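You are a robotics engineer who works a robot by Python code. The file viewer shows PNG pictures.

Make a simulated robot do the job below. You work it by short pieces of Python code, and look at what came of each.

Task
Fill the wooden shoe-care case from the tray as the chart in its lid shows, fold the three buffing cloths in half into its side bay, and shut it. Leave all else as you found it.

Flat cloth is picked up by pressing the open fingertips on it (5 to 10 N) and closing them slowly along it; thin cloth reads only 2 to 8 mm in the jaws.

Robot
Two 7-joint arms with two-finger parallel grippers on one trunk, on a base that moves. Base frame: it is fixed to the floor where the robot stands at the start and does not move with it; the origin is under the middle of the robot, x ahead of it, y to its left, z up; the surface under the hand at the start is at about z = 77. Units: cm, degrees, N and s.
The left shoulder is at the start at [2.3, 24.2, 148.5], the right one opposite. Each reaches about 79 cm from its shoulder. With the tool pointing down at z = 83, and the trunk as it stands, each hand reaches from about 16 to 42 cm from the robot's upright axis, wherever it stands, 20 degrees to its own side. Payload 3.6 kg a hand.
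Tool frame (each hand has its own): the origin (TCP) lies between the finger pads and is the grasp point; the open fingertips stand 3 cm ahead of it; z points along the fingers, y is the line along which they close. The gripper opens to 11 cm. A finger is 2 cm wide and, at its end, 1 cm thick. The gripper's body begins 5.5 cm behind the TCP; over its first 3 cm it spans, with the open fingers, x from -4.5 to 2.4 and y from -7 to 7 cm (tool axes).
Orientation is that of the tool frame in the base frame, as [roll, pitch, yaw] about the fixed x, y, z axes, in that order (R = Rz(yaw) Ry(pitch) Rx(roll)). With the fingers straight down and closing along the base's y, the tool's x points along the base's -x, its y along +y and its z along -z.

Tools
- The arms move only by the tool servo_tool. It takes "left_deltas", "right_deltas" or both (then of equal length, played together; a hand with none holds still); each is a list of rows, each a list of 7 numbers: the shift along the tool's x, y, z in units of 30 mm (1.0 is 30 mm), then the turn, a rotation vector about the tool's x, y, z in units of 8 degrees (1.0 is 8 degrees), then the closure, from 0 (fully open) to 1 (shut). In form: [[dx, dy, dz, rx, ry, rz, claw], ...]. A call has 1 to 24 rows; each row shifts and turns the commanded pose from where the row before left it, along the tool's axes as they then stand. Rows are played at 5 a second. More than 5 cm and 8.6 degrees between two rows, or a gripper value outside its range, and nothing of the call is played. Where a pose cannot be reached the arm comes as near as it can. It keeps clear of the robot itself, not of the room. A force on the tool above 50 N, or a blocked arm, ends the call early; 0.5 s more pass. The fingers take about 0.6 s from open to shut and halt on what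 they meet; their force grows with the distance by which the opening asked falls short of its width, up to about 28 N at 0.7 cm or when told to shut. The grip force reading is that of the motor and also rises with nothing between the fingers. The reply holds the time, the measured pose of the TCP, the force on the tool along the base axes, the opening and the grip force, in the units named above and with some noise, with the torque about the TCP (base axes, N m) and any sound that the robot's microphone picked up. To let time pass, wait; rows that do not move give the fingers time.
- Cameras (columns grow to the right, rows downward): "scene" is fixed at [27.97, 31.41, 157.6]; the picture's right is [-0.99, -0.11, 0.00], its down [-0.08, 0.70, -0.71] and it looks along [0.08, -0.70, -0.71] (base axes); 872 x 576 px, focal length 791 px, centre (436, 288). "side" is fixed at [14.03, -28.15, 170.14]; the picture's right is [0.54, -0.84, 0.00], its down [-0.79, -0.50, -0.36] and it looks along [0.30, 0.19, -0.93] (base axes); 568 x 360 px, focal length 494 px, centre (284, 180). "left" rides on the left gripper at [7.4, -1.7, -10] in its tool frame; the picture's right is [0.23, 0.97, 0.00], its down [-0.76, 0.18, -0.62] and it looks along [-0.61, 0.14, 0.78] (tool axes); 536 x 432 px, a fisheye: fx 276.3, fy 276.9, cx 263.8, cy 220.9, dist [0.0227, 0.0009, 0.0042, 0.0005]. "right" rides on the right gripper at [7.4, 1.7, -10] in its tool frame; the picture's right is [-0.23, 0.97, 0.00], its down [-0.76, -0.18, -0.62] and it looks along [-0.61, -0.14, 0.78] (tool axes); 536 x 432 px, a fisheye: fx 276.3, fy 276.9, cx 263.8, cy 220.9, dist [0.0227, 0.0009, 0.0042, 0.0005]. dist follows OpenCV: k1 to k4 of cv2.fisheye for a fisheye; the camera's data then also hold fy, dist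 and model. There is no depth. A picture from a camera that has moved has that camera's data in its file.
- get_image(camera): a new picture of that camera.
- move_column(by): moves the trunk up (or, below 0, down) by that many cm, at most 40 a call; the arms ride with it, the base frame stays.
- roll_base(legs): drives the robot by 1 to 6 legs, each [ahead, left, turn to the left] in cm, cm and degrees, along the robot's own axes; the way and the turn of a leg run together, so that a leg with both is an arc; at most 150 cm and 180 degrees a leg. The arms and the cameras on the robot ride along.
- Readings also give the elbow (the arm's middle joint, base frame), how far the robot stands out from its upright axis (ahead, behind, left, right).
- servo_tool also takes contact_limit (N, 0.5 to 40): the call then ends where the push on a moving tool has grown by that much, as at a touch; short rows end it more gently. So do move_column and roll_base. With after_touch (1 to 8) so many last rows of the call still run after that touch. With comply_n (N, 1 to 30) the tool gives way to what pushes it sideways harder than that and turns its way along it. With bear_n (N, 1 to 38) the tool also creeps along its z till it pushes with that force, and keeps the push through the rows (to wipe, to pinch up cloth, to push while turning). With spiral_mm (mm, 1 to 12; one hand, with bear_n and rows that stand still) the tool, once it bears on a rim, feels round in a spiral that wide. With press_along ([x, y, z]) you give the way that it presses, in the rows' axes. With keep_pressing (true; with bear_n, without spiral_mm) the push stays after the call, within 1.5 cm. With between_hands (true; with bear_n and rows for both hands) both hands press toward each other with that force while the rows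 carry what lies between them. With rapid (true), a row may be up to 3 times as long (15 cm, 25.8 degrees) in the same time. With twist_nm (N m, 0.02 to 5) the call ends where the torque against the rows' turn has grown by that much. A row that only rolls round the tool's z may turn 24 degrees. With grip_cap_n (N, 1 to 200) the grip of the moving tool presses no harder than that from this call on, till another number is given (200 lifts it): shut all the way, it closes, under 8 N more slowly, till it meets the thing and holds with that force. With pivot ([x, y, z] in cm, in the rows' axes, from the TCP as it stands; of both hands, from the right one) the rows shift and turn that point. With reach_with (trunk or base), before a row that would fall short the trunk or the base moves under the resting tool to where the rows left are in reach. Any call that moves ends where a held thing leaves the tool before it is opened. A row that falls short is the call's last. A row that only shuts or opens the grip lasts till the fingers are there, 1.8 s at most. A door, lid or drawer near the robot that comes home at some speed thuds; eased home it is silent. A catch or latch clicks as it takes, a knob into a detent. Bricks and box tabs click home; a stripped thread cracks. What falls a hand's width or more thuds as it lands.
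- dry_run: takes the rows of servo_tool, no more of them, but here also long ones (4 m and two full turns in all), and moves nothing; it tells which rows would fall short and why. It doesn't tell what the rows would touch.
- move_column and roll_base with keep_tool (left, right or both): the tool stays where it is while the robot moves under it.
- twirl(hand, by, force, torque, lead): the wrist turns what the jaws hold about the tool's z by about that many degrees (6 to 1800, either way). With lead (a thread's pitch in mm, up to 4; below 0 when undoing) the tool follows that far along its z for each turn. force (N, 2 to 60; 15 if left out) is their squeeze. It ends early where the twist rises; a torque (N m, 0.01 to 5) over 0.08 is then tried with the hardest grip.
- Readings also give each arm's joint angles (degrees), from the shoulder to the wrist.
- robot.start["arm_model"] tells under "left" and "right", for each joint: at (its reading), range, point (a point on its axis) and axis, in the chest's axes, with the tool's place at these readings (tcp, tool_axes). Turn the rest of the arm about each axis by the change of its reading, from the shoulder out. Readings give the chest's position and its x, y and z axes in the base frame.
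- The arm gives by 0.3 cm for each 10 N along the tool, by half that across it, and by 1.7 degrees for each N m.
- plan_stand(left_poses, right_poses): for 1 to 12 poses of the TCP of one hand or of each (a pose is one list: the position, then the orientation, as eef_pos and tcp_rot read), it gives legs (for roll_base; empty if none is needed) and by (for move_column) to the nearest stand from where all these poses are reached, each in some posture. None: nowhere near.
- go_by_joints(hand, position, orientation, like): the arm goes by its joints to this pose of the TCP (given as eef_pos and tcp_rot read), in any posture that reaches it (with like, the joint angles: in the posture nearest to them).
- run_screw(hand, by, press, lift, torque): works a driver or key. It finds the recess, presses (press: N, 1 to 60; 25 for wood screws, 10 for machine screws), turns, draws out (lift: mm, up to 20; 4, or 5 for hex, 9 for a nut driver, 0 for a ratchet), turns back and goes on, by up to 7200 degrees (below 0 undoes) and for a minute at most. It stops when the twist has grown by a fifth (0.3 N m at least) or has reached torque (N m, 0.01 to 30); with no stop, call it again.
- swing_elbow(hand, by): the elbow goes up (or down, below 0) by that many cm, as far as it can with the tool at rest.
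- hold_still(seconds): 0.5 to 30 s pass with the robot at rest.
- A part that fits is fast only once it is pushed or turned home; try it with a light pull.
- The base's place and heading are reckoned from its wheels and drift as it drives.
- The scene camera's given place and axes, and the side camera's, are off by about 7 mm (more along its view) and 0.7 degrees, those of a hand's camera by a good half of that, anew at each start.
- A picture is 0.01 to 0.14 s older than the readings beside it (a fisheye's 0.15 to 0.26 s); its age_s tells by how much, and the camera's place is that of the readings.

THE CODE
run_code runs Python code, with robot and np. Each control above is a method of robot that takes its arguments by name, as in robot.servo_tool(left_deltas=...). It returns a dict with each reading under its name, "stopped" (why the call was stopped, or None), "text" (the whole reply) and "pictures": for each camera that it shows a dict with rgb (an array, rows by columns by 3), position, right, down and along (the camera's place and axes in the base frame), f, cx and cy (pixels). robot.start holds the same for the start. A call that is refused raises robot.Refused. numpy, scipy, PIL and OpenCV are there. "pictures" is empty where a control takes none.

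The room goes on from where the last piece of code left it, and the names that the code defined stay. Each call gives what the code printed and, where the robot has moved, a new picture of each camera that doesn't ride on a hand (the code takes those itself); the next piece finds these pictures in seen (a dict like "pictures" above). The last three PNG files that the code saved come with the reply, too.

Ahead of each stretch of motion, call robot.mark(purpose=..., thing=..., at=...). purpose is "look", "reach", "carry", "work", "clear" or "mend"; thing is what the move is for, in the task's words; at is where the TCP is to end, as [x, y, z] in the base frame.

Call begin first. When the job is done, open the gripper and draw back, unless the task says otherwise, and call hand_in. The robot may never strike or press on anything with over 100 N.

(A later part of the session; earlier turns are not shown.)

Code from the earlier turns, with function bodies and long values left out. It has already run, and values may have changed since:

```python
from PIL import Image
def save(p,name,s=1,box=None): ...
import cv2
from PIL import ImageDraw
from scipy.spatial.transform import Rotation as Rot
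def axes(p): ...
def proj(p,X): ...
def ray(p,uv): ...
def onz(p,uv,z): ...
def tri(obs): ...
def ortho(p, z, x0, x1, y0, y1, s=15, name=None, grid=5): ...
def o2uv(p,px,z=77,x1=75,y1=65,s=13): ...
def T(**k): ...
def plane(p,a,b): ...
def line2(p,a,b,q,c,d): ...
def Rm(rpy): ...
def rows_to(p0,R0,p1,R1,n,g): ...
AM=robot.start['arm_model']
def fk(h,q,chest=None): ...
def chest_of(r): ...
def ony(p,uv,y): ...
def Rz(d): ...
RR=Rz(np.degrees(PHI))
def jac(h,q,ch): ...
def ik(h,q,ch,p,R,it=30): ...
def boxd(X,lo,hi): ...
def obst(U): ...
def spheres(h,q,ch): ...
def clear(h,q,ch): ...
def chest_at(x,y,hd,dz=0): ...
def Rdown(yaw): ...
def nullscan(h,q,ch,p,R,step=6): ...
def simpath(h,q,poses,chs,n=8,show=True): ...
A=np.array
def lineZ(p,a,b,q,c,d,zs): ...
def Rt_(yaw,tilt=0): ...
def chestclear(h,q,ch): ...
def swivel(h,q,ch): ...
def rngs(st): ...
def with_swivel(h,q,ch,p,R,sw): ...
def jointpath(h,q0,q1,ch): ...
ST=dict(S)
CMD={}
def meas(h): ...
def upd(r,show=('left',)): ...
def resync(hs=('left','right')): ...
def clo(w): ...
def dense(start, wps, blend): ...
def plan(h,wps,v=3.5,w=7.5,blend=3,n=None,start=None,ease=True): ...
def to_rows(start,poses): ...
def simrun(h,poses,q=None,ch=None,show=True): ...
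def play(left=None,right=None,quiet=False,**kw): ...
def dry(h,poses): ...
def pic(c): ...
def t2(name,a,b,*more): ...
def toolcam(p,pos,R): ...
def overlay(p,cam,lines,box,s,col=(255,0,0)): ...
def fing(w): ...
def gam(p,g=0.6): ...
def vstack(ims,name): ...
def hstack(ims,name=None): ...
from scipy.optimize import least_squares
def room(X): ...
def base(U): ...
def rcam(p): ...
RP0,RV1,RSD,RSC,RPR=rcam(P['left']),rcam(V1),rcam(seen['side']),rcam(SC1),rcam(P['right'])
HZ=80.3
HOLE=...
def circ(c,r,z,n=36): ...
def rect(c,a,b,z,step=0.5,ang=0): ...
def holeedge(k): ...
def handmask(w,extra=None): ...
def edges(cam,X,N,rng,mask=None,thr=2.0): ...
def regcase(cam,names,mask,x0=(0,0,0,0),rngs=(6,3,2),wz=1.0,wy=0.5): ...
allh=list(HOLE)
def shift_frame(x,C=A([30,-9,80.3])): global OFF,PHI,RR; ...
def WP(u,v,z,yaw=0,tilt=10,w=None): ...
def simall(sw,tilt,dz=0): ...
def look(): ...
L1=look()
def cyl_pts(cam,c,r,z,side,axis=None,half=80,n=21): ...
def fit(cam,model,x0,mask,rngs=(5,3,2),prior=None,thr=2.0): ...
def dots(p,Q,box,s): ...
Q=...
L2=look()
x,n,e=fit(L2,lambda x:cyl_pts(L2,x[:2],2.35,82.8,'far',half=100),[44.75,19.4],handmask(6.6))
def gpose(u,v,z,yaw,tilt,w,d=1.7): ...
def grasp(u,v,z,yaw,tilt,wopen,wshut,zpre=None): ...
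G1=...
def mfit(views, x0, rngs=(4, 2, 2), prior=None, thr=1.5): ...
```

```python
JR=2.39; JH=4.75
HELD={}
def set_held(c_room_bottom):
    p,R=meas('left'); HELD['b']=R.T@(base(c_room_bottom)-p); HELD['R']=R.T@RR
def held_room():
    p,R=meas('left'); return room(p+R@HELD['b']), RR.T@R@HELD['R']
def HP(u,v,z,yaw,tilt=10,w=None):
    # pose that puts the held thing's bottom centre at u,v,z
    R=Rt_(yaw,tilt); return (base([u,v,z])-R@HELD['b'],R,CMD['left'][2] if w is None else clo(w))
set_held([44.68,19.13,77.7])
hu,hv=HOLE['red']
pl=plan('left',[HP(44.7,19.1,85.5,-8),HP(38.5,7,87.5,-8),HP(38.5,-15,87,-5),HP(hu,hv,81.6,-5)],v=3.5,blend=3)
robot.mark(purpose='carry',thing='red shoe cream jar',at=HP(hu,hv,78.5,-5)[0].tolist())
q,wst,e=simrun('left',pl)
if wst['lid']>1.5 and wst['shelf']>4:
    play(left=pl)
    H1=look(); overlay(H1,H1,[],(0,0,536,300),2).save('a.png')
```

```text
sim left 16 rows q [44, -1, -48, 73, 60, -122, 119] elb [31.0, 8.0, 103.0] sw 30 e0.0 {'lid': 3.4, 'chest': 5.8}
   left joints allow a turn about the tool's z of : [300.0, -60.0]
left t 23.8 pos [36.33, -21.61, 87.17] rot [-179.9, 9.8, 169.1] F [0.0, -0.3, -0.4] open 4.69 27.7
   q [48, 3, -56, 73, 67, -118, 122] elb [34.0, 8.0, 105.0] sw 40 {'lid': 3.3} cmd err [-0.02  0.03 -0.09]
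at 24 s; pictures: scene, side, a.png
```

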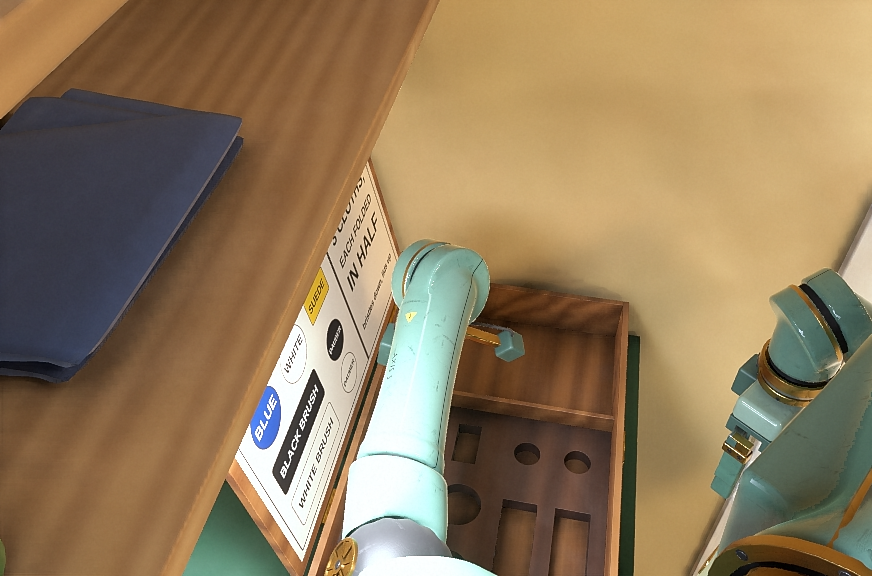

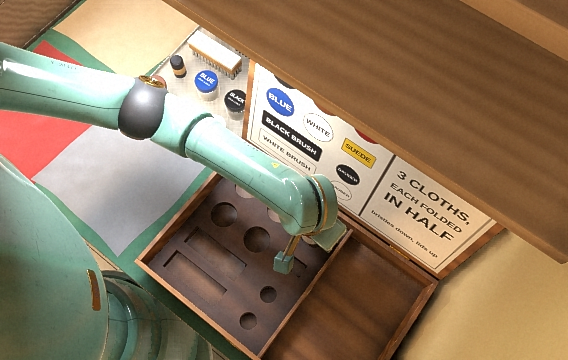

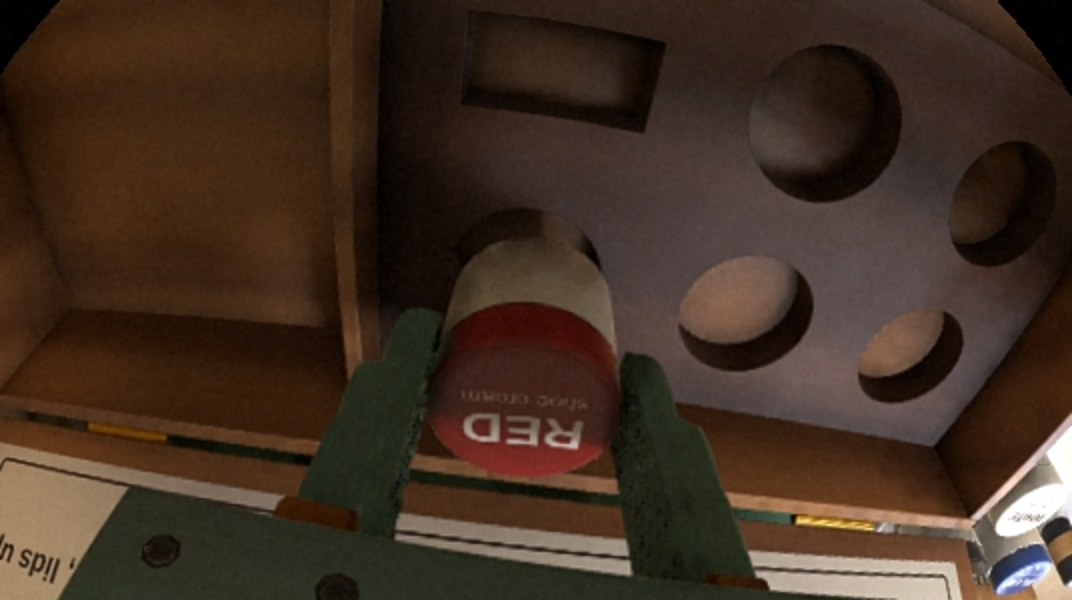

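```python
def look(n=4):
    ps=[pic('left') for i in range(n)]; q=dict(ps[-1]); q['rgb']=np.mean([p['rgb'] for p in ps],0).astype(np.uint8)
    for k in('position','right','down','along'): q[k]=np.mean([p[k] for p in ps],0)
    return rcam(q)
def held_pts(r,h,rect_=None):
    a=np.linspace(0,2*np.pi,16,endpoint=False)
    if rect_ is None: L=np.concatenate([np.c_[r*np.cos(a),r*np.sin(a),z+0*a] for z in(0,h)])
    else: L=A([(s*rect_[0]/2,t*rect_[1]/2,z) for s in(1,-1) for t in(1,-1) for z in(0,h)])
    return L@HELD['R'].T+HELD['b']
def regcase(cam,names,mask,x0=(0,0,0,0),rngs=(8,4,2,2),wz=1.0,wy=0.5,thr=1.0):
    E=[holeedge(k) for k in names]; X=np.concatenate([e[0] for e in E]);N=np.concatenate([e[1] for e in E]); C=A([30,-9,HZ])
    f=lambda x,X=X:(X-C)@Rz(x[3]).T+C+x[:3]
    x=A(x0,float)
    for rg in rngs:
        q,nn,ok=edges(cam,f(x),N,rg,mask,thr)
        res=lambda x:np.r_[((proj(cam,f(x))-q)*nn).sum(1)[ok],wz*x[2],wy*x[3]]
        x=least_squares(res,x,loss='soft_l1',f_scale=0.4).x
    r=res(x)[:-2]; regcase.q=q[ok]; regcase.f=lambda X:f(x,A(X,float))
    return x.round(3),int(ok.sum()),round(float(np.median(np.abs(r))),2)
H1=look()
mk=handmask(4.7,held_pts(JR+0.05,JH))
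print(regcase(H1,allh,mk)); hc=regcase.f([*HOLE['red'],HZ]); print('hole',hc.round(2))
b,Rb=held_room(); print('held',b.round(2),Rb[:,2].round(3))
Q=list(regcase.q)
print('jar bottom',fit(H1,lambda x:cyl_pts(H1,x[:2],JR,b[2],'near',half=75,n=31),b[:2],None,rngs=(3,2))); Q+=list(fit.q)
print('jar top',fit(H1,lambda x:cyl_pts(H1,x[:2],JR,b[2]+JH,'far',half=75,n=31),b[:2],None,rngs=(3,2))); Q+=list(fit.q)
for k in('red','brown','white'):
    c=regcase.f([*HOLE[k],HZ]); print(k,c.round(2),fit(H1,lambda x:circ(x[:2],x[2],c[2],60),[*c[:2],2.47],mk,rngs=(3,2),thr=1))
dots(gam(H1,0.7),Q,(200,0,536,250),4).save('a.png')
```

```text
(array([-0.131, -0.257, -0.201, -0.202]), 209, 0.26)
hole [ 39.09 -17.49  80.1 ]
held [ 39.21 -17.18  81.51] [0.002 0.002 1.   ]
jar bottom (array([ 39.117, -17.225]), 30, 0.18)
jar top (array([ 39.244, -17.221]), 28, 0.55)
red [ 39.09 -17.49  80.1 ] (array([ 38.995, -17.501,   2.488]), 26, 0.2)
brown [39.12 -9.62 80.1 ] (array([39.066, -9.633,  2.485]), 60, 0.15)
white [31.92 -9.59 80.1 ] (array([31.89 , -9.584,  2.481]), 60, 0.05)
at 24 s; pictures: a.png
```

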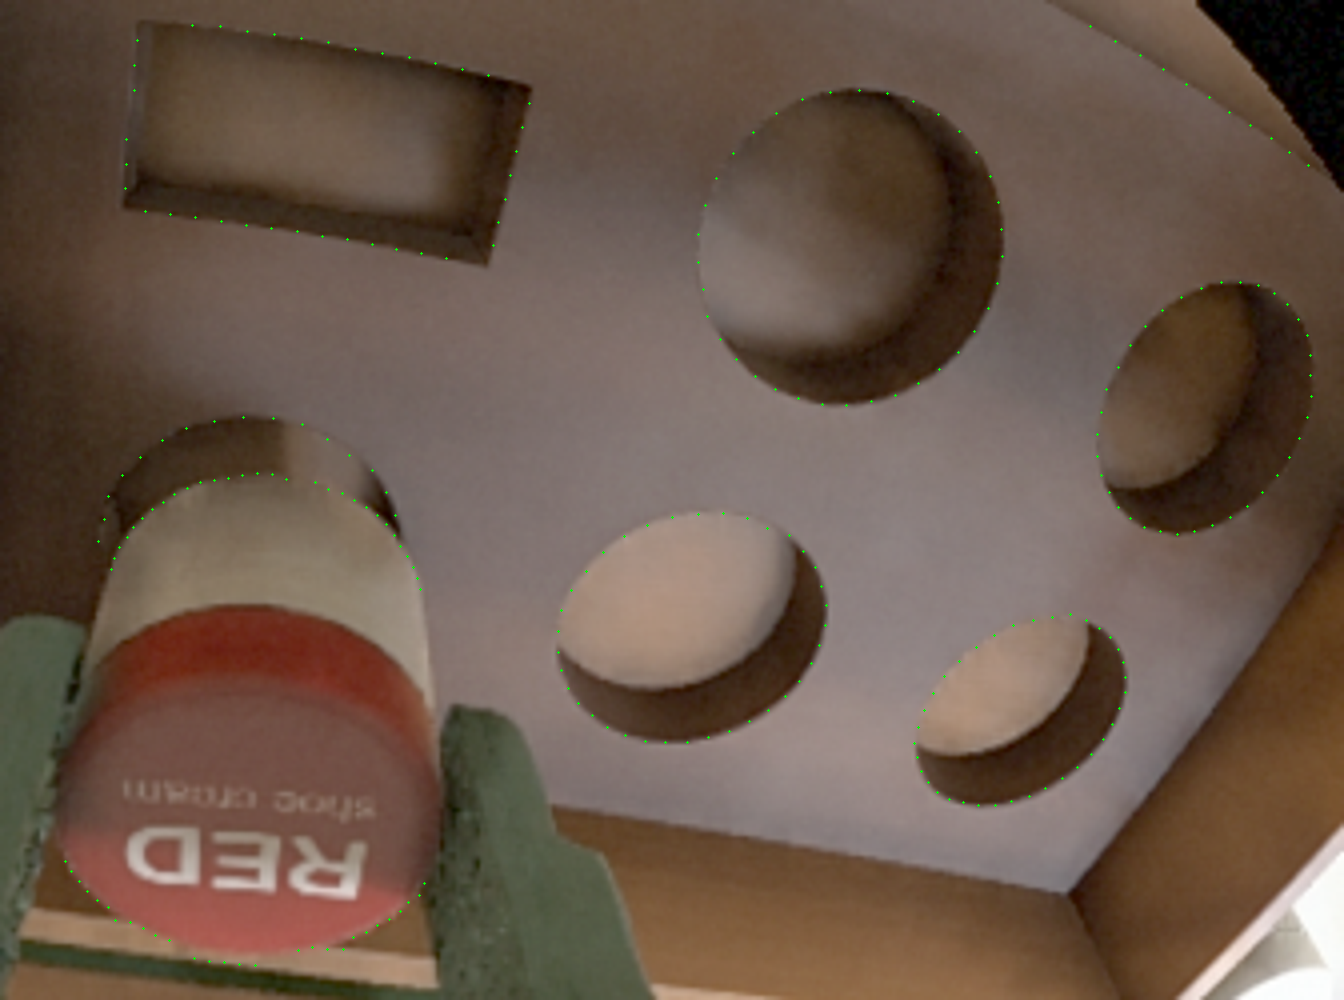

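```python
def insert(du,dv,zrim,depth=2.3,dyaw=0,lim=6,**kw):
    p,R,g=CMD['left']; b,_=held_room(); d=RR@A([du,dv,0]); gap=b[2]-zrim
    R2=Rz(dyaw)@R; d=d+R@HELD['b']-R2@HELD['b']
    zs=[max(gap-0.8,0)*0.5,max(gap-0.6,0),gap-0.3]+list(np.arange(gap+0.1,gap+depth+0.2,0.45))
    pl=[(p+d*f-[0,0,z],Rz(dyaw*f)@R,g) for z,f in zip(zs,[0.7]+[1]*30)]
    r=play(left=pl,contact_limit=lim,**kw)
    b,_=held_room(); print('held bottom',b.round(2),'below rim by %.2f'%(zrim-b[2]))
    return zrim-b[2]
insert(-0.12,-0.28,80.1)
H2=look(); overlay(gam(H2,0.7),H2,[],(150,50,400,280),3).save('a.png')
```

```text
STOPPED: stopped in row 9 (left hand): the force on the tool changed by as much as was asked; the commanded pose now lies on the row's line, as far along as the tool got
   left joints allow a turn about the tool's z of : [290.0, -70.0]
   stopped in row 9 (left hand) : the force on the tool changed by as much as was asked; the commanded pose now lies on the row's line, as far along as the tool got
left t 26.3 pos [36.23, -21.86, 83.83] rot [179.8, 10.1, 169.1] F [2.4, 1.6, 0.2] open 4.69 28.1
   q [48, 2, -58, 67, 61, -110, 118] elb [33.0, 8.0, 104.0] sw 41 {'lid': 2.8, 'case': 3.6} cmd err [0.03 0.05 0.33]
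held bottom [ 39.16 -17.41  78.17] below rim by 1.93
at 26 s; pictures: scene, side, a.png
```

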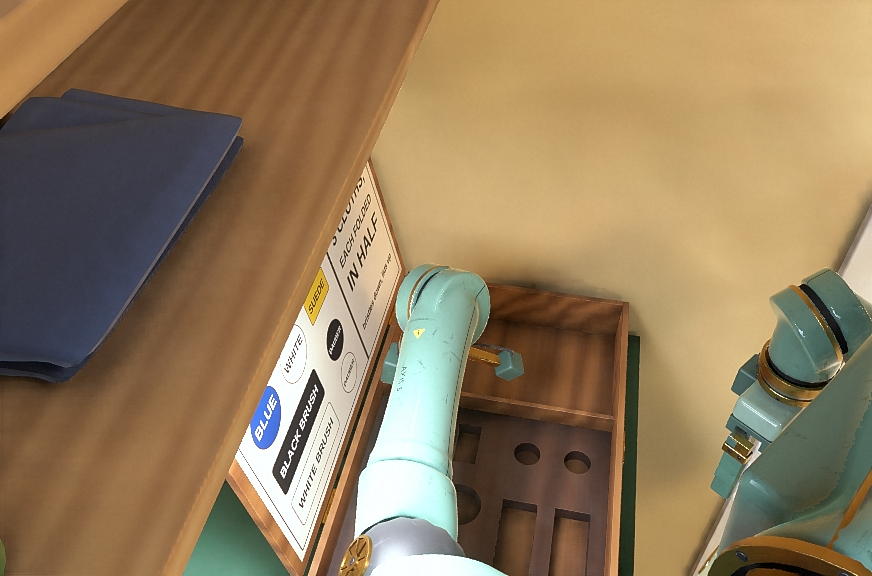

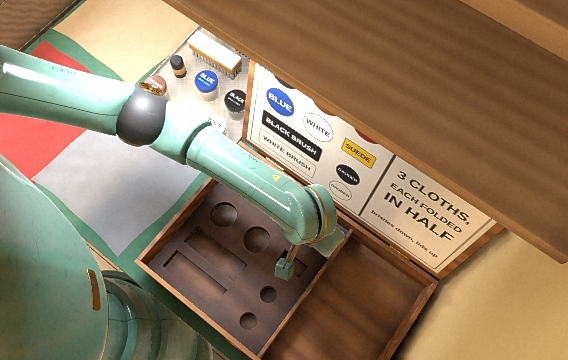

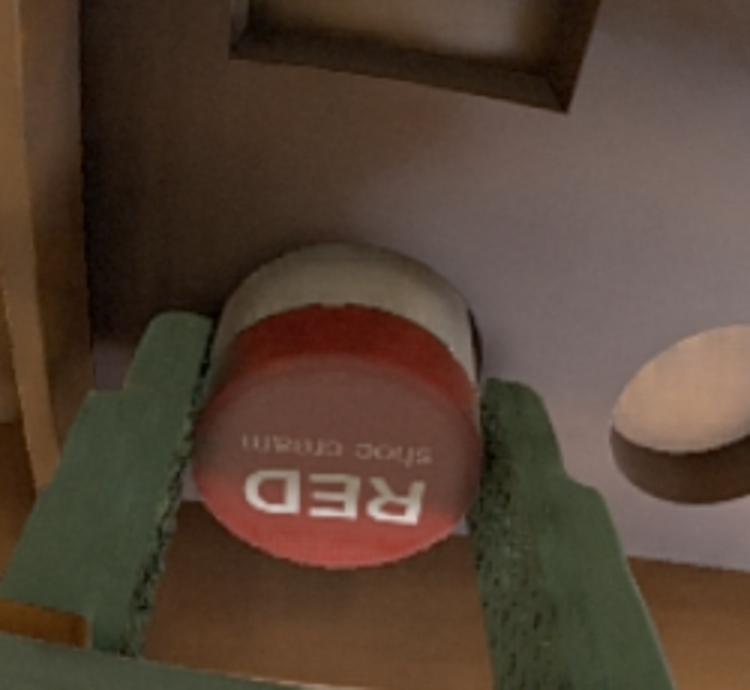

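```python
def ik(h,q,ch,p,R,it=30,soft=None):
    q=np.array(q,float); lim=np.array(AM[h]['range']); m,gain=soft or (0,0)
    if gain:
        J=jac(h,q,ch)[3]; n=np.linalg.svd(J)[2][-1]
        g=np.maximum(0,lim[:,0]+m-q)-np.maximum(0,q-lim[:,1]+m)
        q=q+n*np.clip(gain*(n@g),-12,12)
    for i in range(it):
        t,Rt,pts,J=jac(h,q,ch)
        e=np.r_[p-t,20*Rot.from_matrix(R@Rt.T).as_rotvec()]
        if np.linalg.norm(e)<0.02: break
        w=np.ones(7)
        for k in range(3):
            Jw=J*w; dq=np.degrees(w*(Jw.T@np.linalg.solve(Jw@Jw.T+1.0*np.eye(6),e)))
            bad=((q+dq<lim[:,0]+2)&(dq<0))|((q+dq>lim[:,1]-2)&(dq>0))
            if not (bad&(w>0)).any(): break
            w[bad]=0
        q=np.clip(q+dq*min(1,12/max(1e-9,np.abs(dq).max())),lim[:,0]+2,lim[:,1]-2)
    return q,np.linalg.norm(e)
ch=chest_of(ST)
qa=A([44,36,-60,132,113,-145,173.]); ta,Ra,_,_=fk('left',qa,ch)
pa=plan('left',[WP(39,9,91,-5,8,6.6),WP(44.6,18.7,89,-8,10,6.6)],v=3.2,start=(ta,Ra,0.4))
qb=A([-10,28,1,119,60,-115,79.]); tb,Rb_,_,_=fk('left',qb,ch)
pb=plan('left',[HP(44.7,19.1,85.5,-8),HP(38.5,7,87.5,-8),HP(38.5,-15,87,-5),HP(39.25,-17.2,81.6,-5)],v=3.5,blend=3,start=(tb,Rb_,0.7))
for soft in [(0,0),(15,1),(20,1),(25,0.5),(25,1),(30,0.5),(30,1),(40,0.3)]:
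    o=[]
    for q,pl in((qa,pa),(qb,pb)):
        for p,R,g in pl: q,e=ik('left',q,ch,p,R,soft=soft)
        o.append(round(swivel('left',q,ch)))
    print(soft,o)
```

```text
(0, 0) [70, 30]
(15, 1) [81, 35]
(20, 1) [84, 38]
(25, 0.5) [83, 39]
(25, 1) [89, 41]
(30, 0.5) [87, 42]
(30, 1) [90, 46]
(40, 0.3) [88, 46]
at 26 s; pictures: none, as the robot has not moved
```

```python
def simrun(h,poses,q=None,ch=None,show=True):
    q=A(ST[h+'_joint angles'],float) if q is None else q; ch=ch or chest_of(ST); worst={};em=0
    for p,R,g in poses:
        q,e=ik(h,q,ch,p,R,soft=(25,0.8)); em=max(em,e); c=clear(h,q,ch); c['chest']=round(chestclear(h,q,ch),1)
        for k,v in c.items(): worst[k]=min(worst.get(k,99),v)
    if show: print('sim',h,len(poses),'rows q',q.round().astype(int).tolist(),'elb',fk(h,q,ch)[2][3].round().tolist(),'sw %.0f'%swivel(h,q,ch),'e%.1f'%em,{k:v for k,v in worst.items() if v<6})
    return q,worst,em
resync(('left',))
def lean(wp,deg):
    return (wp[0],RR@Rot.from_euler('x',-deg,degrees=True).as_matrix()@RR.T@wp[1],wp[2])
p,R,g=CMD['left']; up=(p+[0,0,5.5],R,clo(6.0))
for yw,tl,ln,um in [(-8,10,0,39),(-8,10,15,39),(-8,0,15,40),(-30,10,10,40),(-60,15,0,40),(-8,5,25,40)]:
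    pl=plan('left',[up,lean(WP(um,0,90.5,yw,tl,6.6),ln),lean(WP(um+2,12,89.5,yw,tl,6.6),ln),WP(44.3,27,88.5,yw,10,6.6)],v=3.8)
    print(yw,tl,ln,end=' '); simrun('left',pl)
```

```text
-8 10 0 sim left 15 rows q [-23, 92, -17, 127, 64, -61, 101] elb [41.0, 45.0, 125.0] sw 119 e0.0 {'shelf': -2.8, 'lid': 3.2, 'case': 5.5}
-8 10 15 sim left 15 rows q [-10, 91, -30, 127, 65, -62, 100] elb [41.0, 45.0, 125.0] sw 118 e0.0 {'shelf': -2.4, 'lid': 3.2, 'case': 5.5}
-8 0 15 sim left 15 rows q [-41, 82, 7, 127, 68, -71, 95] elb [38.0, 47.0, 121.0] sw 107 e0.0 {'shelf': 1.6, 'lid': 1.1, 'case': 5.5}
-30 10 10 sim left 15 rows q [-6, 94, -35, 126, 64, -53, 75] elb [41.0, 45.0, 126.0] sw 122 e0.0 {'shelf': -3.9, 'lid': 1.1, 'case': 5.5}
-60 15 0 sim left 18 rows q [1, 95, -43, 124, 71, -46, 35] elb [41.0, 45.0, 127.0] sw 124 e0.0 {'shelf': -4.5, 'lid': -0.3, 'case': 5.5}
-8 5 25 sim left 15 rows q [-18, 92, -22, 127, 64, -62, 100] elb [41.0, 45.0, 125.0] sw 118 e0.0 {'shelf': -2.6, 'lid': 1.7, 'case': 5.5}
at 26 s; pictures: none, as the robot has not moved
```

```python
def jplan(h,q0,pose,sw,show=True):
    ch=chest_of(ST); q0=A(q0,float)
    q1,e=with_swivel(h,q0,ch,pose[0],pose[1],sw)
    U=A([room(fk(h,q0*(1-s)+q1*s,ch)[0]) for s in np.linspace(0,1,7)]); wst=jointpath(h,q0,q1,ch)
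    if show: print('jplan',q1.round().astype(int).tolist(),'sw %.0f e%.1f'%(swivel(h,q1,ch),e),wst,'\n   tcp',U.round(1).tolist())
    return q1,wst,U
def jgo(h,pose,q1):
    r=robot.go_by_joints(hand=h,position=[float(x) for x in pose[0]],orientation=[float(x) for x in Rot.from_matrix(pose[1]).as_euler('xyz',degrees=True)],like=[float(x) for x in q1])
    CMD[h]=(pose[0],pose[1],CMD[h][2]); upd(r,show=(h,))
    if r['stopped']: resync((h,))
    return r
for M in [(37,-2,90.5),(37,3,90.5),(38,7,90.5)]:
    pl=plan('left',[up,WP(*M,-8,10,6.6)],v=3.8,blend=2)
    qM,_,_=simrun('left',pl)
    jplan('left',qM,WP(44.25,27.1,88.5,-8,10),38)
```

```text
sim left 7 rows q [34, 27, -51, 115, 84, -140, 139] elb [37.0, 22.0, 102.0] sw 44 e0.0 {'lid': 3.2, 'case': 5.5}
jplan [-18, 25, 23, 127, 73, -126, 71] sw 39 e0.0 {'lid': 1.2} 
   tcp [[37.0, -2.0, 90.5], [37.9, -0.2, 90.3], [39.4, 2.8, 89.7], [41.1, 7.2, 89.0], [42.6, 12.8, 88.3], [43.7, 19.5, 88.0], [44.2, 27.1, 88.5]]
sim left 9 rows q [28, 35, -48, 123, 84, -137, 138] elb [38.0, 27.0, 102.0] sw 48 e0.0 {'lid': 3.1, 'case': 5.3}
jplan [101, 91, -140, 127, 65, -64, 99] sw 115 e0.0 {'shelf': -1.8, 'lid': 2.3} 
   tcp [[37.0, 3.0, 90.5], [39.1, 4.6, 90.6], [41.9, 8.3, 90.4], [44.7, 13.4, 90.2], [46.4, 19.1, 90.1], [46.3, 24.1, 89.7], [44.2, 27.1, 88.5]]
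sim left 10 rows q [24, 42, -44, 127, 82, -131, 132] elb [38.0, 32.0, 104.0] sw 54 e0.0 {'lid': 3.1, 'case': 5.4}
jplan [104, 91, -143, 127, 65, -64, 99] sw 115 e0.0 {'shelf': -1.9, 'lid': 3.2} 
   tcp [[38.0, 7.0, 90.5], [39.5, 7.6, 90.7], [41.8, 10.5, 90.6], [44.3, 14.9, 90.5], [45.9, 20.0, 90.3], [46.0, 24.5, 89.8], [44.2, 27.1, 88.5]]
at 26 s; pictures: none, as the robot has not moved
```

```python
def with_swivel(h,q,ch,p,R,sw):
    best=None
    for seed in (q,[-10,28,1,119,60,-115,79] if h=='left' else q):
        qq,e=ik(h,seed,ch,A(p,float),R,100)
        if e>0.3 and best is not None: continue
        c=min(nullscan(h,qq,ch,A(p,float),R,4),key=lambda x:abs(swivel(h,x,ch)-sw)); sc=abs(swivel(h,c,ch)-sw)+e*10+0.02*np.abs(c-q).sum()
        if best is None or sc<best[0]: best=(sc,c,e)
    return best[1],best[2]
def release(w,rise,wps,v=3.8,blend=2.5):
    p,R,g=CMD['left']; pl=[(p,R,clo(w)),(p,R,clo(w))]
    return pl+plan('left',[(p+[0,0,rise],R,clo(w))]+wps,v=v,blend=blend,start=pl[-1])
M=WP(35.5,-1,91,-8,10,6.6); T_=WP(44.25,27.1,88.7,-8,10)
pl=release(5.9,6.5,[M]); qM,wst,_=simrun('left',pl); q1,w2,U=jplan('left',qM,T_,38)
robot.mark(purpose='clear',thing='red shoe cream jar',at=M[0].tolist())
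play(left=pl)
K1=look()
q1,w2,U=jplan('left',ST['left_joint angles'],T_,38)
if min(w2.get('lid',9),w2.get('shelf',9))>1.8 and U[:,2].min()>87.3:
    robot.mark(purpose='reach',thing='brown shoe cream jar',at=base([44.3,27.1,83.4]).tolist())
    jgo('left',T_,q1)
L1=look()
hstack([overlay(gam(K1,0.8),K1,[],(0,0,536,300),1),overlay(L1,L1,[],(0,0,536,300),1)],'a.png')
```

```text
sim left 10 rows q [34, 29, -53, 119, 87, -141, 144] elb [38.0, 23.0, 102.0] sw 46 e0.0 {'lid': 2.8, 'case': 3.5}
jplan [-17, 23, 24, 128, 73, -129, 71] sw 37 e0.0 {'lid': 1.8} 
   tcp [[35.5, -1.0, 91.0], [36.7, 0.1, 91.2], [38.5, 2.6, 90.9], [40.6, 6.6, 90.2], [42.5, 12.1, 89.3], [43.8, 19.0, 88.7], [44.2, 27.1, 88.7]]
   left joints allow a turn about the tool's z of : [310.0, -30.0]
left t 28.9 pos [34.76, -5.23, 90.98] rot [-179.6, 9.7, 166.5] F [-0.1, -0.1, 0.4] open 6.49 0.1
   q [33, 28, -52, 119, 87, -142, 144] elb [37.0, 23.0, 102.0] sw 45 {} cmd err [-0.12 -0.01 -0.02]
jplan [-17, 23, 24, 128, 73, -129, 71] sw 37 e0.0 {'lid': 1.8} 
   tcp [[35.4, -1.0, 91.0], [36.6, 0.3, 91.0], [38.5, 3.0, 90.7], [40.5, 7.0, 90.0], [42.4, 12.5, 89.1], [43.7, 19.3, 88.6], [44.2, 27.1, 88.7]]
at 29 s; pictures: scene, side, a.png
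```

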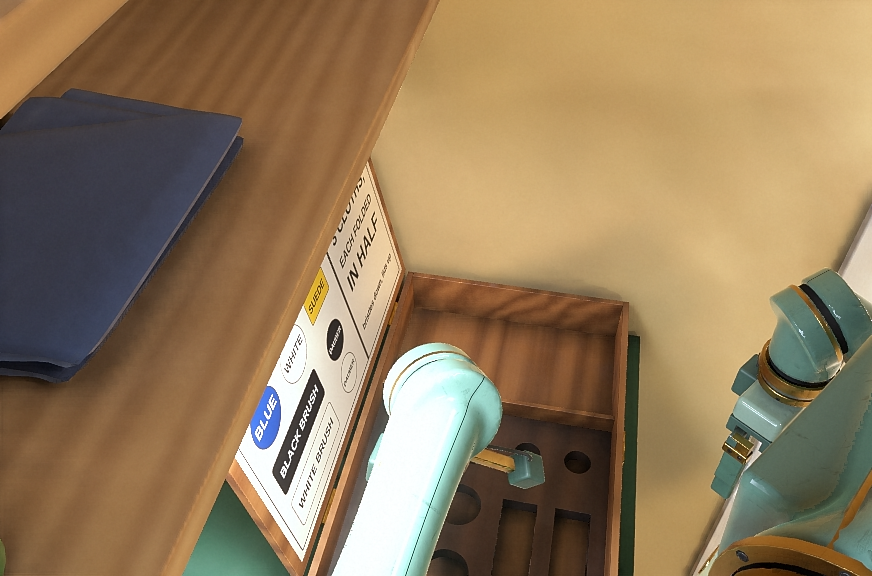

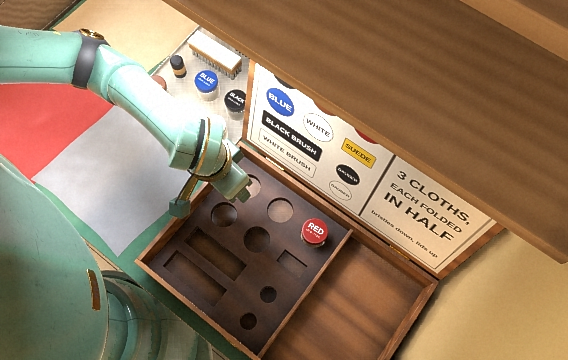

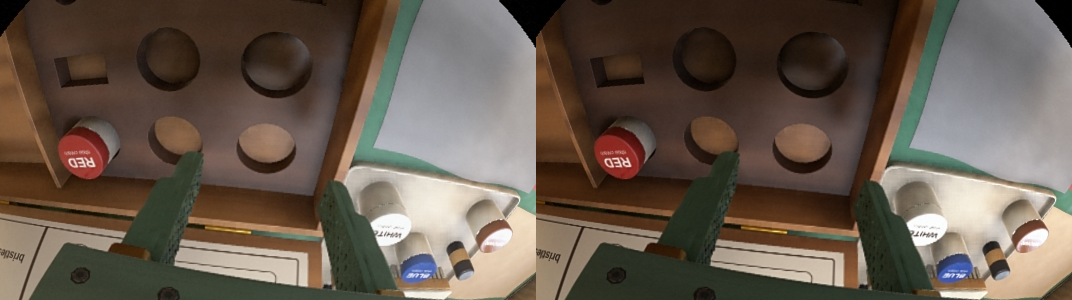

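```python
q0=A(ST['left_joint angles']);ch=chest_of(ST)
for s in (0.2,0.35,0.5):
    sp=spheres('left',q0*(1-s)+q1*s,ch); d=obst(room(sp[:,:3]))['lid']-sp[:,3]; print(s,d.argmin(),d.min().round(1),np.sort(d)[:4].round(1))
robot.mark(purpose='reach',thing='brown shoe cream jar',at=base([44.3,27.1,83.4]).tolist())
jgo('left',T_,q1)
L1=look()
def findjar(L,c,w=6.6):
    x,n,e=fit(L,lambda x:cyl_pts(L,x[:2],JR,x[2],'far',half=100,n=41),[*c,82.45],handmask(w),rngs=(9,4,2),prior=[0,0,3]); print('jar',x,n,e); return x,n,e
x,n,e=findjar(L1,(44.55,27.1))
dots(L1,fit.q,(100,30,440,280),2).save('a.png')
```

```text
0.2 17 5.0 [5.  5.6 6.4 7.9]
0.35 15 3.6 [3.6 4.5 4.7 5.8]
0.5 13 2.6 [2.6 3.2 5.3 5.4]
left t 31.3 pos [46.41, 21.89, 88.73] rot [-180.0, 10.0, 166.1] F [0.1, -0.2, 0.1] open 6.49 0.0
   q [-17, 23, 24, 128, 73, -129, 70] elb [21.0, 39.0, 99.0] sw 37 {} cmd err [0.02 0.02 0.03]
jar [44.623 27.176 82.258] 41 0.21
at 31 s; pictures: scene, side, a.png
```

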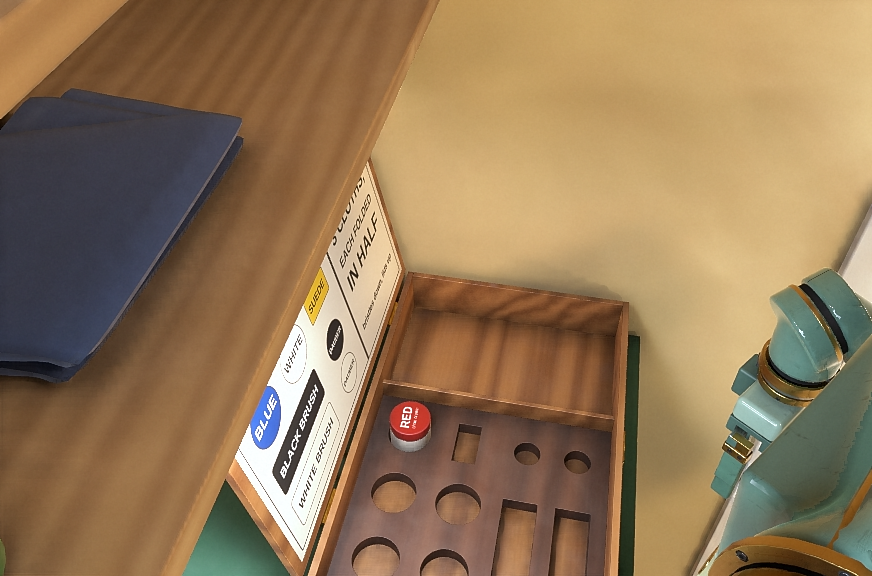

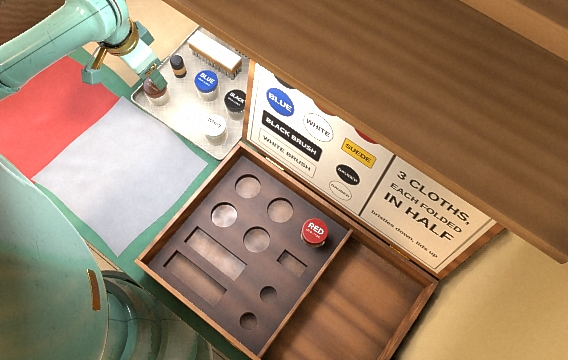

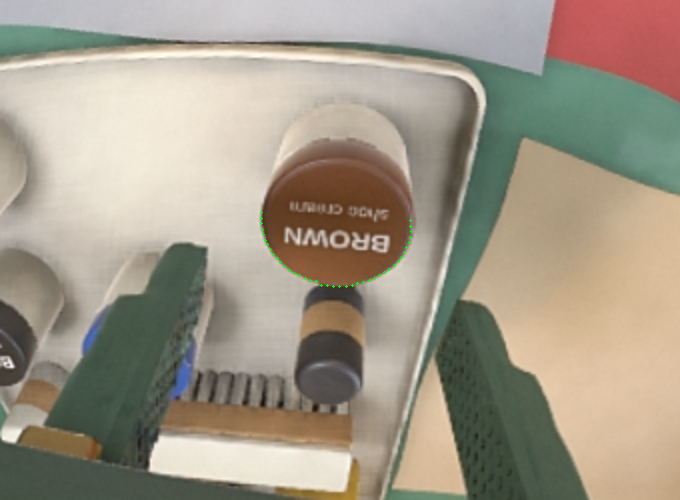

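```python
DONE={'red'}
def pick_jar(c,yaw,tilt=10,wopen=6.6):
    grasp(c[0],c[1],c[2]+1.05,yaw,tilt,wopen,3.3)
    G=look(); x,n,e=fit(G,lambda x:cyl_pts(G,x[:2],JR,x[2],'far',half=75,n=41),c,handmask(4.7),rngs=(5,3,2),prior=[0,0,8]); print('in hand',x,n,e)
    set_held([x[0],x[1],x[2]-4.7]); print('b',HELD['b'].round(2))
    return 4.4<ST['left_opening']<5.0
def donemask(cam,m):
    m=m.copy(); a=np.linspace(0,2*np.pi,16)
    for k in DONE:
        c=HOLE[k]; X,_=holeedge(k); X=A([*c,HZ])+(X-[*c,HZ])*1.15
        cv2.fillConvexPoly(m,cv2.convexHull(proj(cam,np.r_[X,X+[0,0,3.8]]).round().astype(np.int32)),1)
    return m
def measure_round(k,r,h,w):
    H=look(); mk=donemask(H,handmask(w,held_pts(r+0.05,h)))
    x,n,e=regcase(H,[j for j in allh if j not in DONE],mk); hc=regcase.f([*HOLE[k],HZ]); Q=list(regcase.q)
    b,Rb=held_room()
    j,n2,e2=fit(H,lambda x:cyl_pts(H,x[:2],r,b[2],'near',half=75,n=31),b[:2],handmask(w),rngs=(4,2)); Q+=list(fit.q)
    hd,n3,e3=fit(H,lambda x:circ(x[:2],2.48 if r>2 else 1.48,hc[2],72),hc[:2],mk,rngs=(2,2),thr=1)
    print('reg',x,n,e,'hole',hc.round(2),'direct',hd,n3,e3,'| held',b.round(2),'bottom fit',j,n2,e2)
    dots(gam(H,0.7),Q,(60,0,500,280),2).save('a.png'); measure_round.H=H
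    d=(hc[:2]*0.7+hd*0.3 if n3>10 else hc[:2])-j
    a=b[:2]-H['position'][:2]; a/=np.linalg.norm(a)
    ok=n>50 and e<0.4 and n2>15 and np.abs(j-b[:2]).max()<0.3 and np.abs(d).max()<0.8
    return d+0.08*a,hc[2],ok
if pick_jar(x,-8):
    hu,hv=HOLE['brown']
    pl=plan('left',[HP(44.6,27.1,85.3,-8),HP(38.8,8,87.5,-8),HP(38.8,-7,87,-8),HP(hu,hv-0.15,81.5,-8)],v=3.6,blend=3)
    robot.mark(purpose='carry',thing='brown shoe cream jar',at=HP(hu,hv,78.3,-8)[0].tolist())
    q,wst,e=simrun('left',pl)
    if wst['lid']>1.5 and wst['shelf']>4:
        play(left=pl)
        d,zr,ok=measure_round('brown',JR,JH,4.7); print(d,zr,ok)
        if ok: dep=insert(d[0],d[1],zr)
```

```text
left_mean force : [0.25, 0.04, 0.27]
   right_mean force : [0.06, 0.12, -0.01]
   left joints allow a turn about the tool's z of : [260.0, -80.0]
left t 34.0 pos [46.46, 22.0, 83.27] rot [179.8, 9.9, 166.1] F [0.1, 0.3, 0.1] open 4.69 28.3
   q [-18, 20, 21, 120, 60, -114, 59] elb [19.0, 38.0, 99.0] sw 37 {} cmd err [-0.02  0.02 -0.04]
in hand [44.428 27.215 82.313] 33 0.25
b [ 0.85 -0.02  5.59]
sim left 15 rows q [39, 15, -51, 93, 70, -127, 124] elb [35.0, 15.0, 102.0] sw 39 e0.0 {'lid': 2.6}
   left joints allow a turn about the tool's z of : [300.0, -70.0]
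left t 37.5 pos [37.7, -14.02, 87.06] rot [179.8, 9.9, 166.4] F [0.3, -0.2, -0.8] open 4.69 27.8
   q [40, 15, -53, 93, 71, -126, 124] elb [36.0, 15.0, 102.0] sw 41 {'lid': 2.5} cmd err [ 0.06 -0.05 -0.1 ]
reg [-0.126 -0.091 -0.323 -0.17 ] 135 0.25 hole [39.12 -9.45 79.98] direct [39.069 -9.457] 32 0.3 | held [39.3 -9.5 81.4] bottom fit [39.195 -9.462] 30 0.27
[-0.00858827  0.01514001] 79.97695866679285 True
STOPPED: stopped in row 9 (left hand): the force on the tool changed by as much as was asked; the commanded pose now lies on the row's line, as far along as the tool got
   left joints allow a turn about the tool's z of : [300.0, -80.0]
   stopped in row 9 (left hand) : the force on the tool changed by as much as was asked; the commanded pose now lies on the row's line, as far along as the tool got
left t 40.0 pos [37.68, -14.02, 83.74] rot [179.8, 10.2, 166.4] F [0.3, 0.5, -0.4] open 4.69 27.8
   q [38, 15, -55, 88, 64, -117, 119] elb [35.0, 16.0, 102.0] sw 42 {'lid': 1.9, 'case': 3.4} cmd err [ 0.04 -0.06  0.36]
held bottom [39.31 -9.5  78.08] below rim by 1.89
at 40 s; pictures: scene, side, a.png
```

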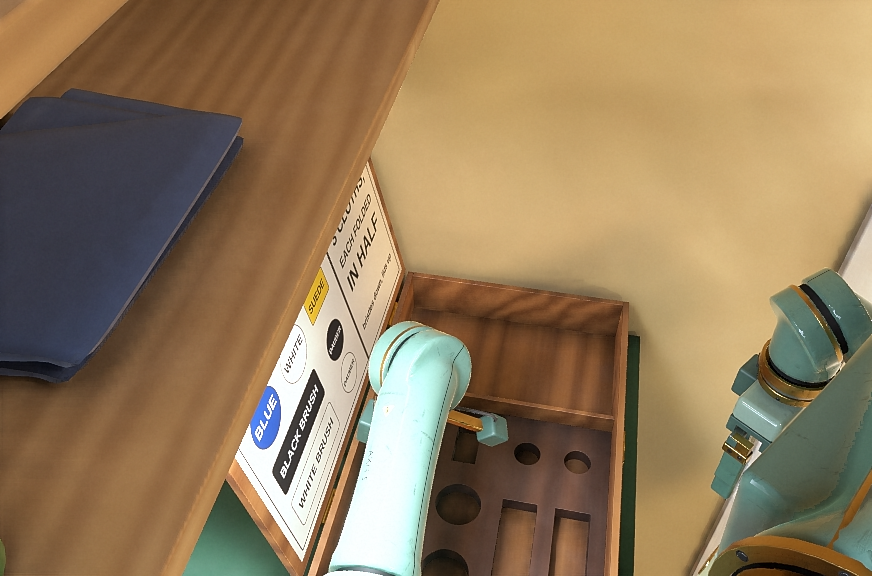

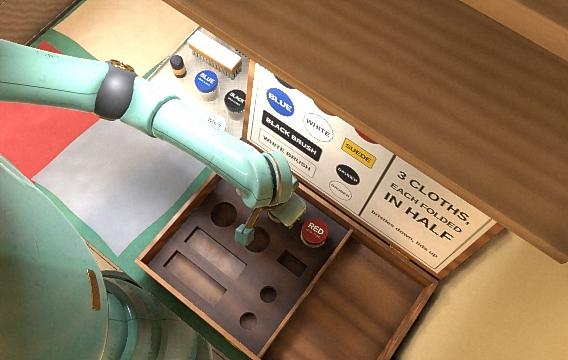

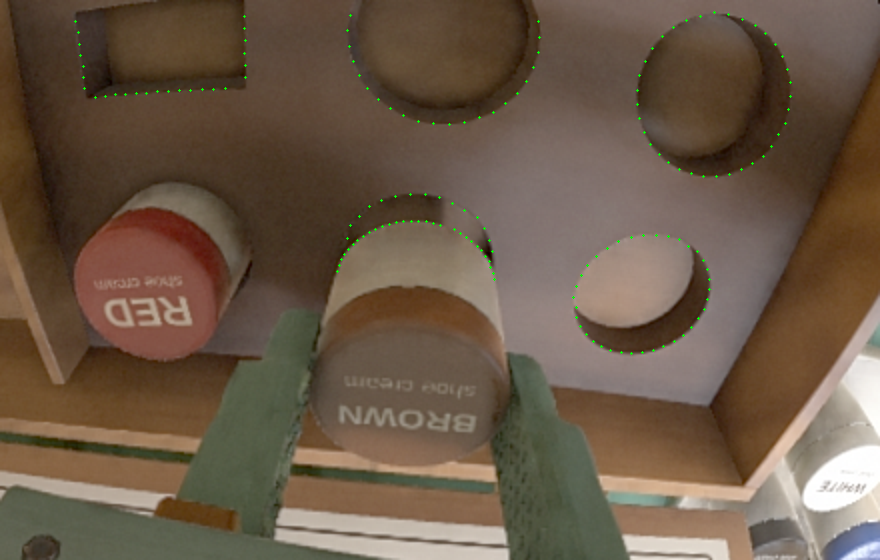

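```python
resync(('left',)); DONE.add('brown')
T_=gpose(51.9,11.45,88.5,-72,10,6.3)
pl=release(5.9,6.3,[WP(37.5,0,90.5,-20,10,6.3),WP(42,12.5,89.5,-55,10,6.3),T_],blend=3.5)
qM,wst,_=simrun('left',pl)
if wst['lid']>1.5 and wst['shelf']>4:
    robot.mark(purpose='clear',thing='brown shoe cream jar',at=pl[5][0].tolist())
    robot.mark(purpose='reach',thing='black shoe cream jar',at=base([51.9,11.6,83.4]).tolist())
    play(left=pl)
    L1=look(); x,n,e=findjar(L1,(51.9,11.45),6.3)
    dots(L1,fit.q,(40,0,500,290),2).save('a.png')
```

```text
sim left 15 rows q [24, 54, -31, 104, 86, -97, 24] elb [41.0, 36.0, 108.0] sw 67 e0.0 {'lid': 1.9, 'case': 3.4}
   left joints allow a turn about the tool's z of : [190.0, -150.0]
left t 43.9 pos [52.46, 5.83, 88.38] rot [-179.4, 9.9, 102.2] F [-0.2, 0.2, 0.2] open 6.18 0.0
   q [25, 54, -32, 103, 86, -96, 23] elb [41.0, 36.0, 109.0] sw 68 {'lid': 2.5} cmd err [ 0.08  0.01 -0.12]
jar [51.997 11.49  82.52 ] 41 0.22
at 44 s; pictures: scene, side, a.png
```

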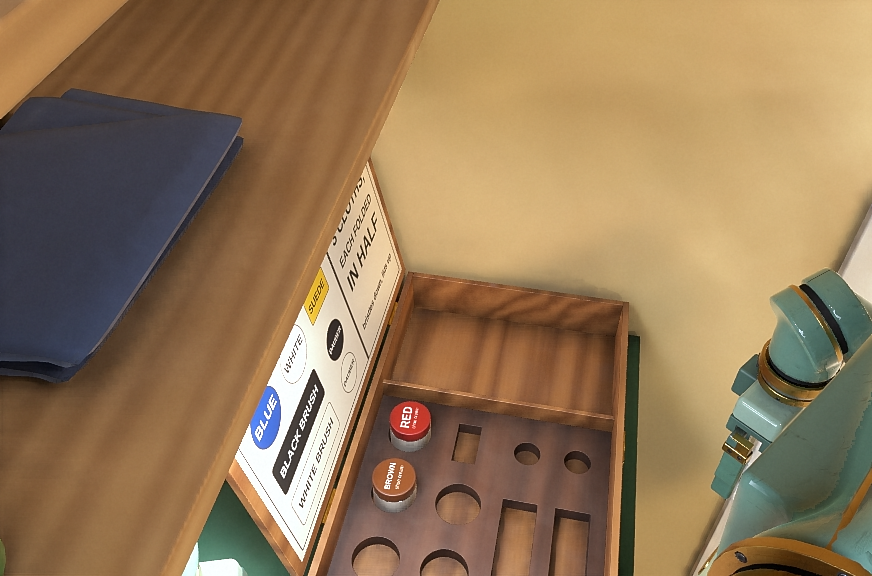

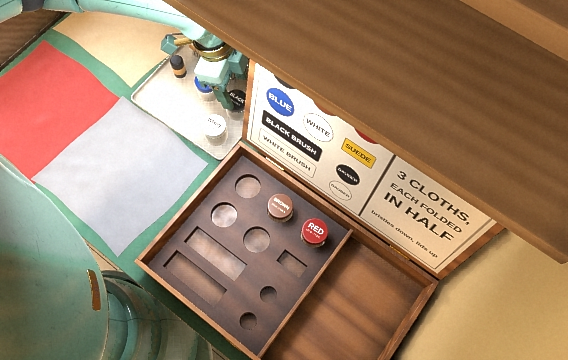

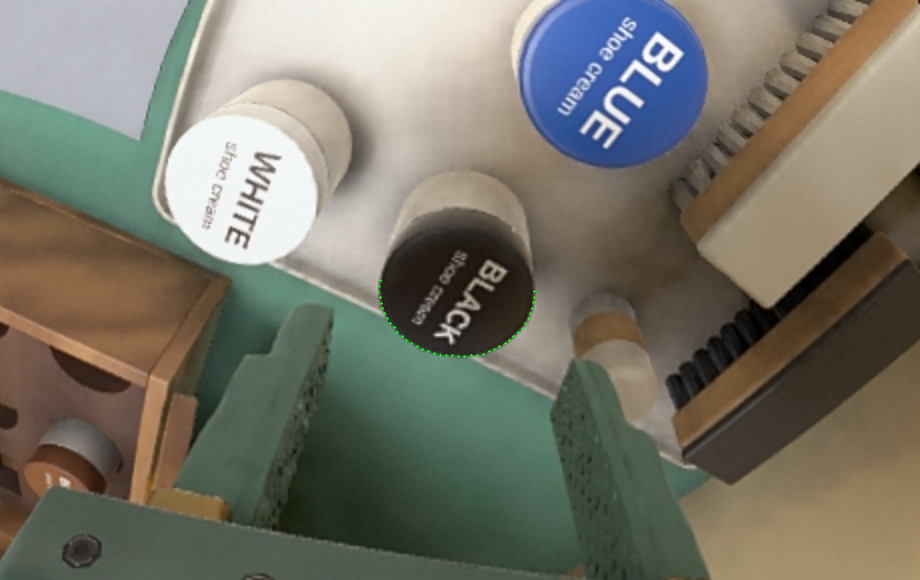

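```python
TRAYV=[L1]
def carry_round(k,name,wps,r,h,w):
    pl=plan('left',wps,v=3.6,blend=3)
    robot.mark(purpose='carry',thing=name,at=(wps[-1][0]-[0,0,3.3]).tolist())
    q,wst,e=simrun('left',pl)
    if wst['lid']>1.3 and wst['shelf']>4 and e<0.2:
        play(left=pl,quiet=True)
        d,zr,ok=measure_round(k,r,h,w); print(d,zr,ok)
        if ok: return insert(d[0],d[1],zr)
if pick_jar(x,-72,10,6.2):
    hu,hv=HOLE['black']
    dep=carry_round('black','black shoe cream jar',[HP(52,11.8,85.5,-72),HP(41,12,87.5,-45),HP(38.5,3,87.6,-12),HP(hu-0.2,hv,86.5,-8),HP(hu,hv-0.1,81.5,-8)],JR,JH,4.7)
```

```text
left_mean force : [0.18, 0.09, 0.22]
   right_mean force : [0.14, 0.11, 0.09]
   left joints allow a turn about the tool's z of : [190.0, -160.0]
left t 46.3 pos [52.46, 5.89, 83.4] rot [-179.9, 9.9, 102.1] F [0.1, 0.2, 0.2] open 4.71 27.3
   q [22, 50, -34, 97, 79, -89, 17] elb [40.0, 35.0, 107.0] sw 67 {'lid': 2.6, 'case': 5.5} cmd err [-0.02  0.04 -0.17]
in hand [51.991 11.439 82.521] 34 0.02
b [ 0.58 -0.    5.56]
sim left 14 rows q [34, 30, -54, 109, 75, -125, 128] elb [38.0, 23.0, 102.0] sw 49 e0.0 {'lid': 2.6}
   left joints allow a turn about the tool's z of : [300.0, -80.0]
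reg [-0.104  0.123 -0.54  -0.232] 101 0.18 hole [39.18 -1.36 79.76] direct [39.184 -1.378] 29 0.16 | held [39.17 -1.57 81.45] bottom fit [39.121 -1.559] 31 0.21
[0.13788318 0.19306774] 79.75973985259633 True
STOPPED: stopped in row 9 (left hand): the force on the tool changed by as much as was asked; the commanded pose now lies on the row's line, as far along as the tool got
   left joints allow a turn about the tool's z of : [300.0, -80.0]
   stopped in row 9 (left hand) : the force on the tool changed by as much as was asked; the commanded pose now lies on the row's line, as far along as the tool got
left t 52.0 pos [38.34, -5.84, 83.8] rot [180.0, 9.8, 165.9] F [0.1, 0.1, -0.6] open 4.71 28.1
   q [32, 29, -55, 105, 68, -116, 122] elb [37.0, 24.0, 102.0] sw 50 {'lid': 2.0, 'case': 3.5} cmd err [0.01 0.03 0.76]
held bottom [39.37 -1.33 78.22] below rim by 1.54
at 52 s; pictures: scene, side, a.png
```

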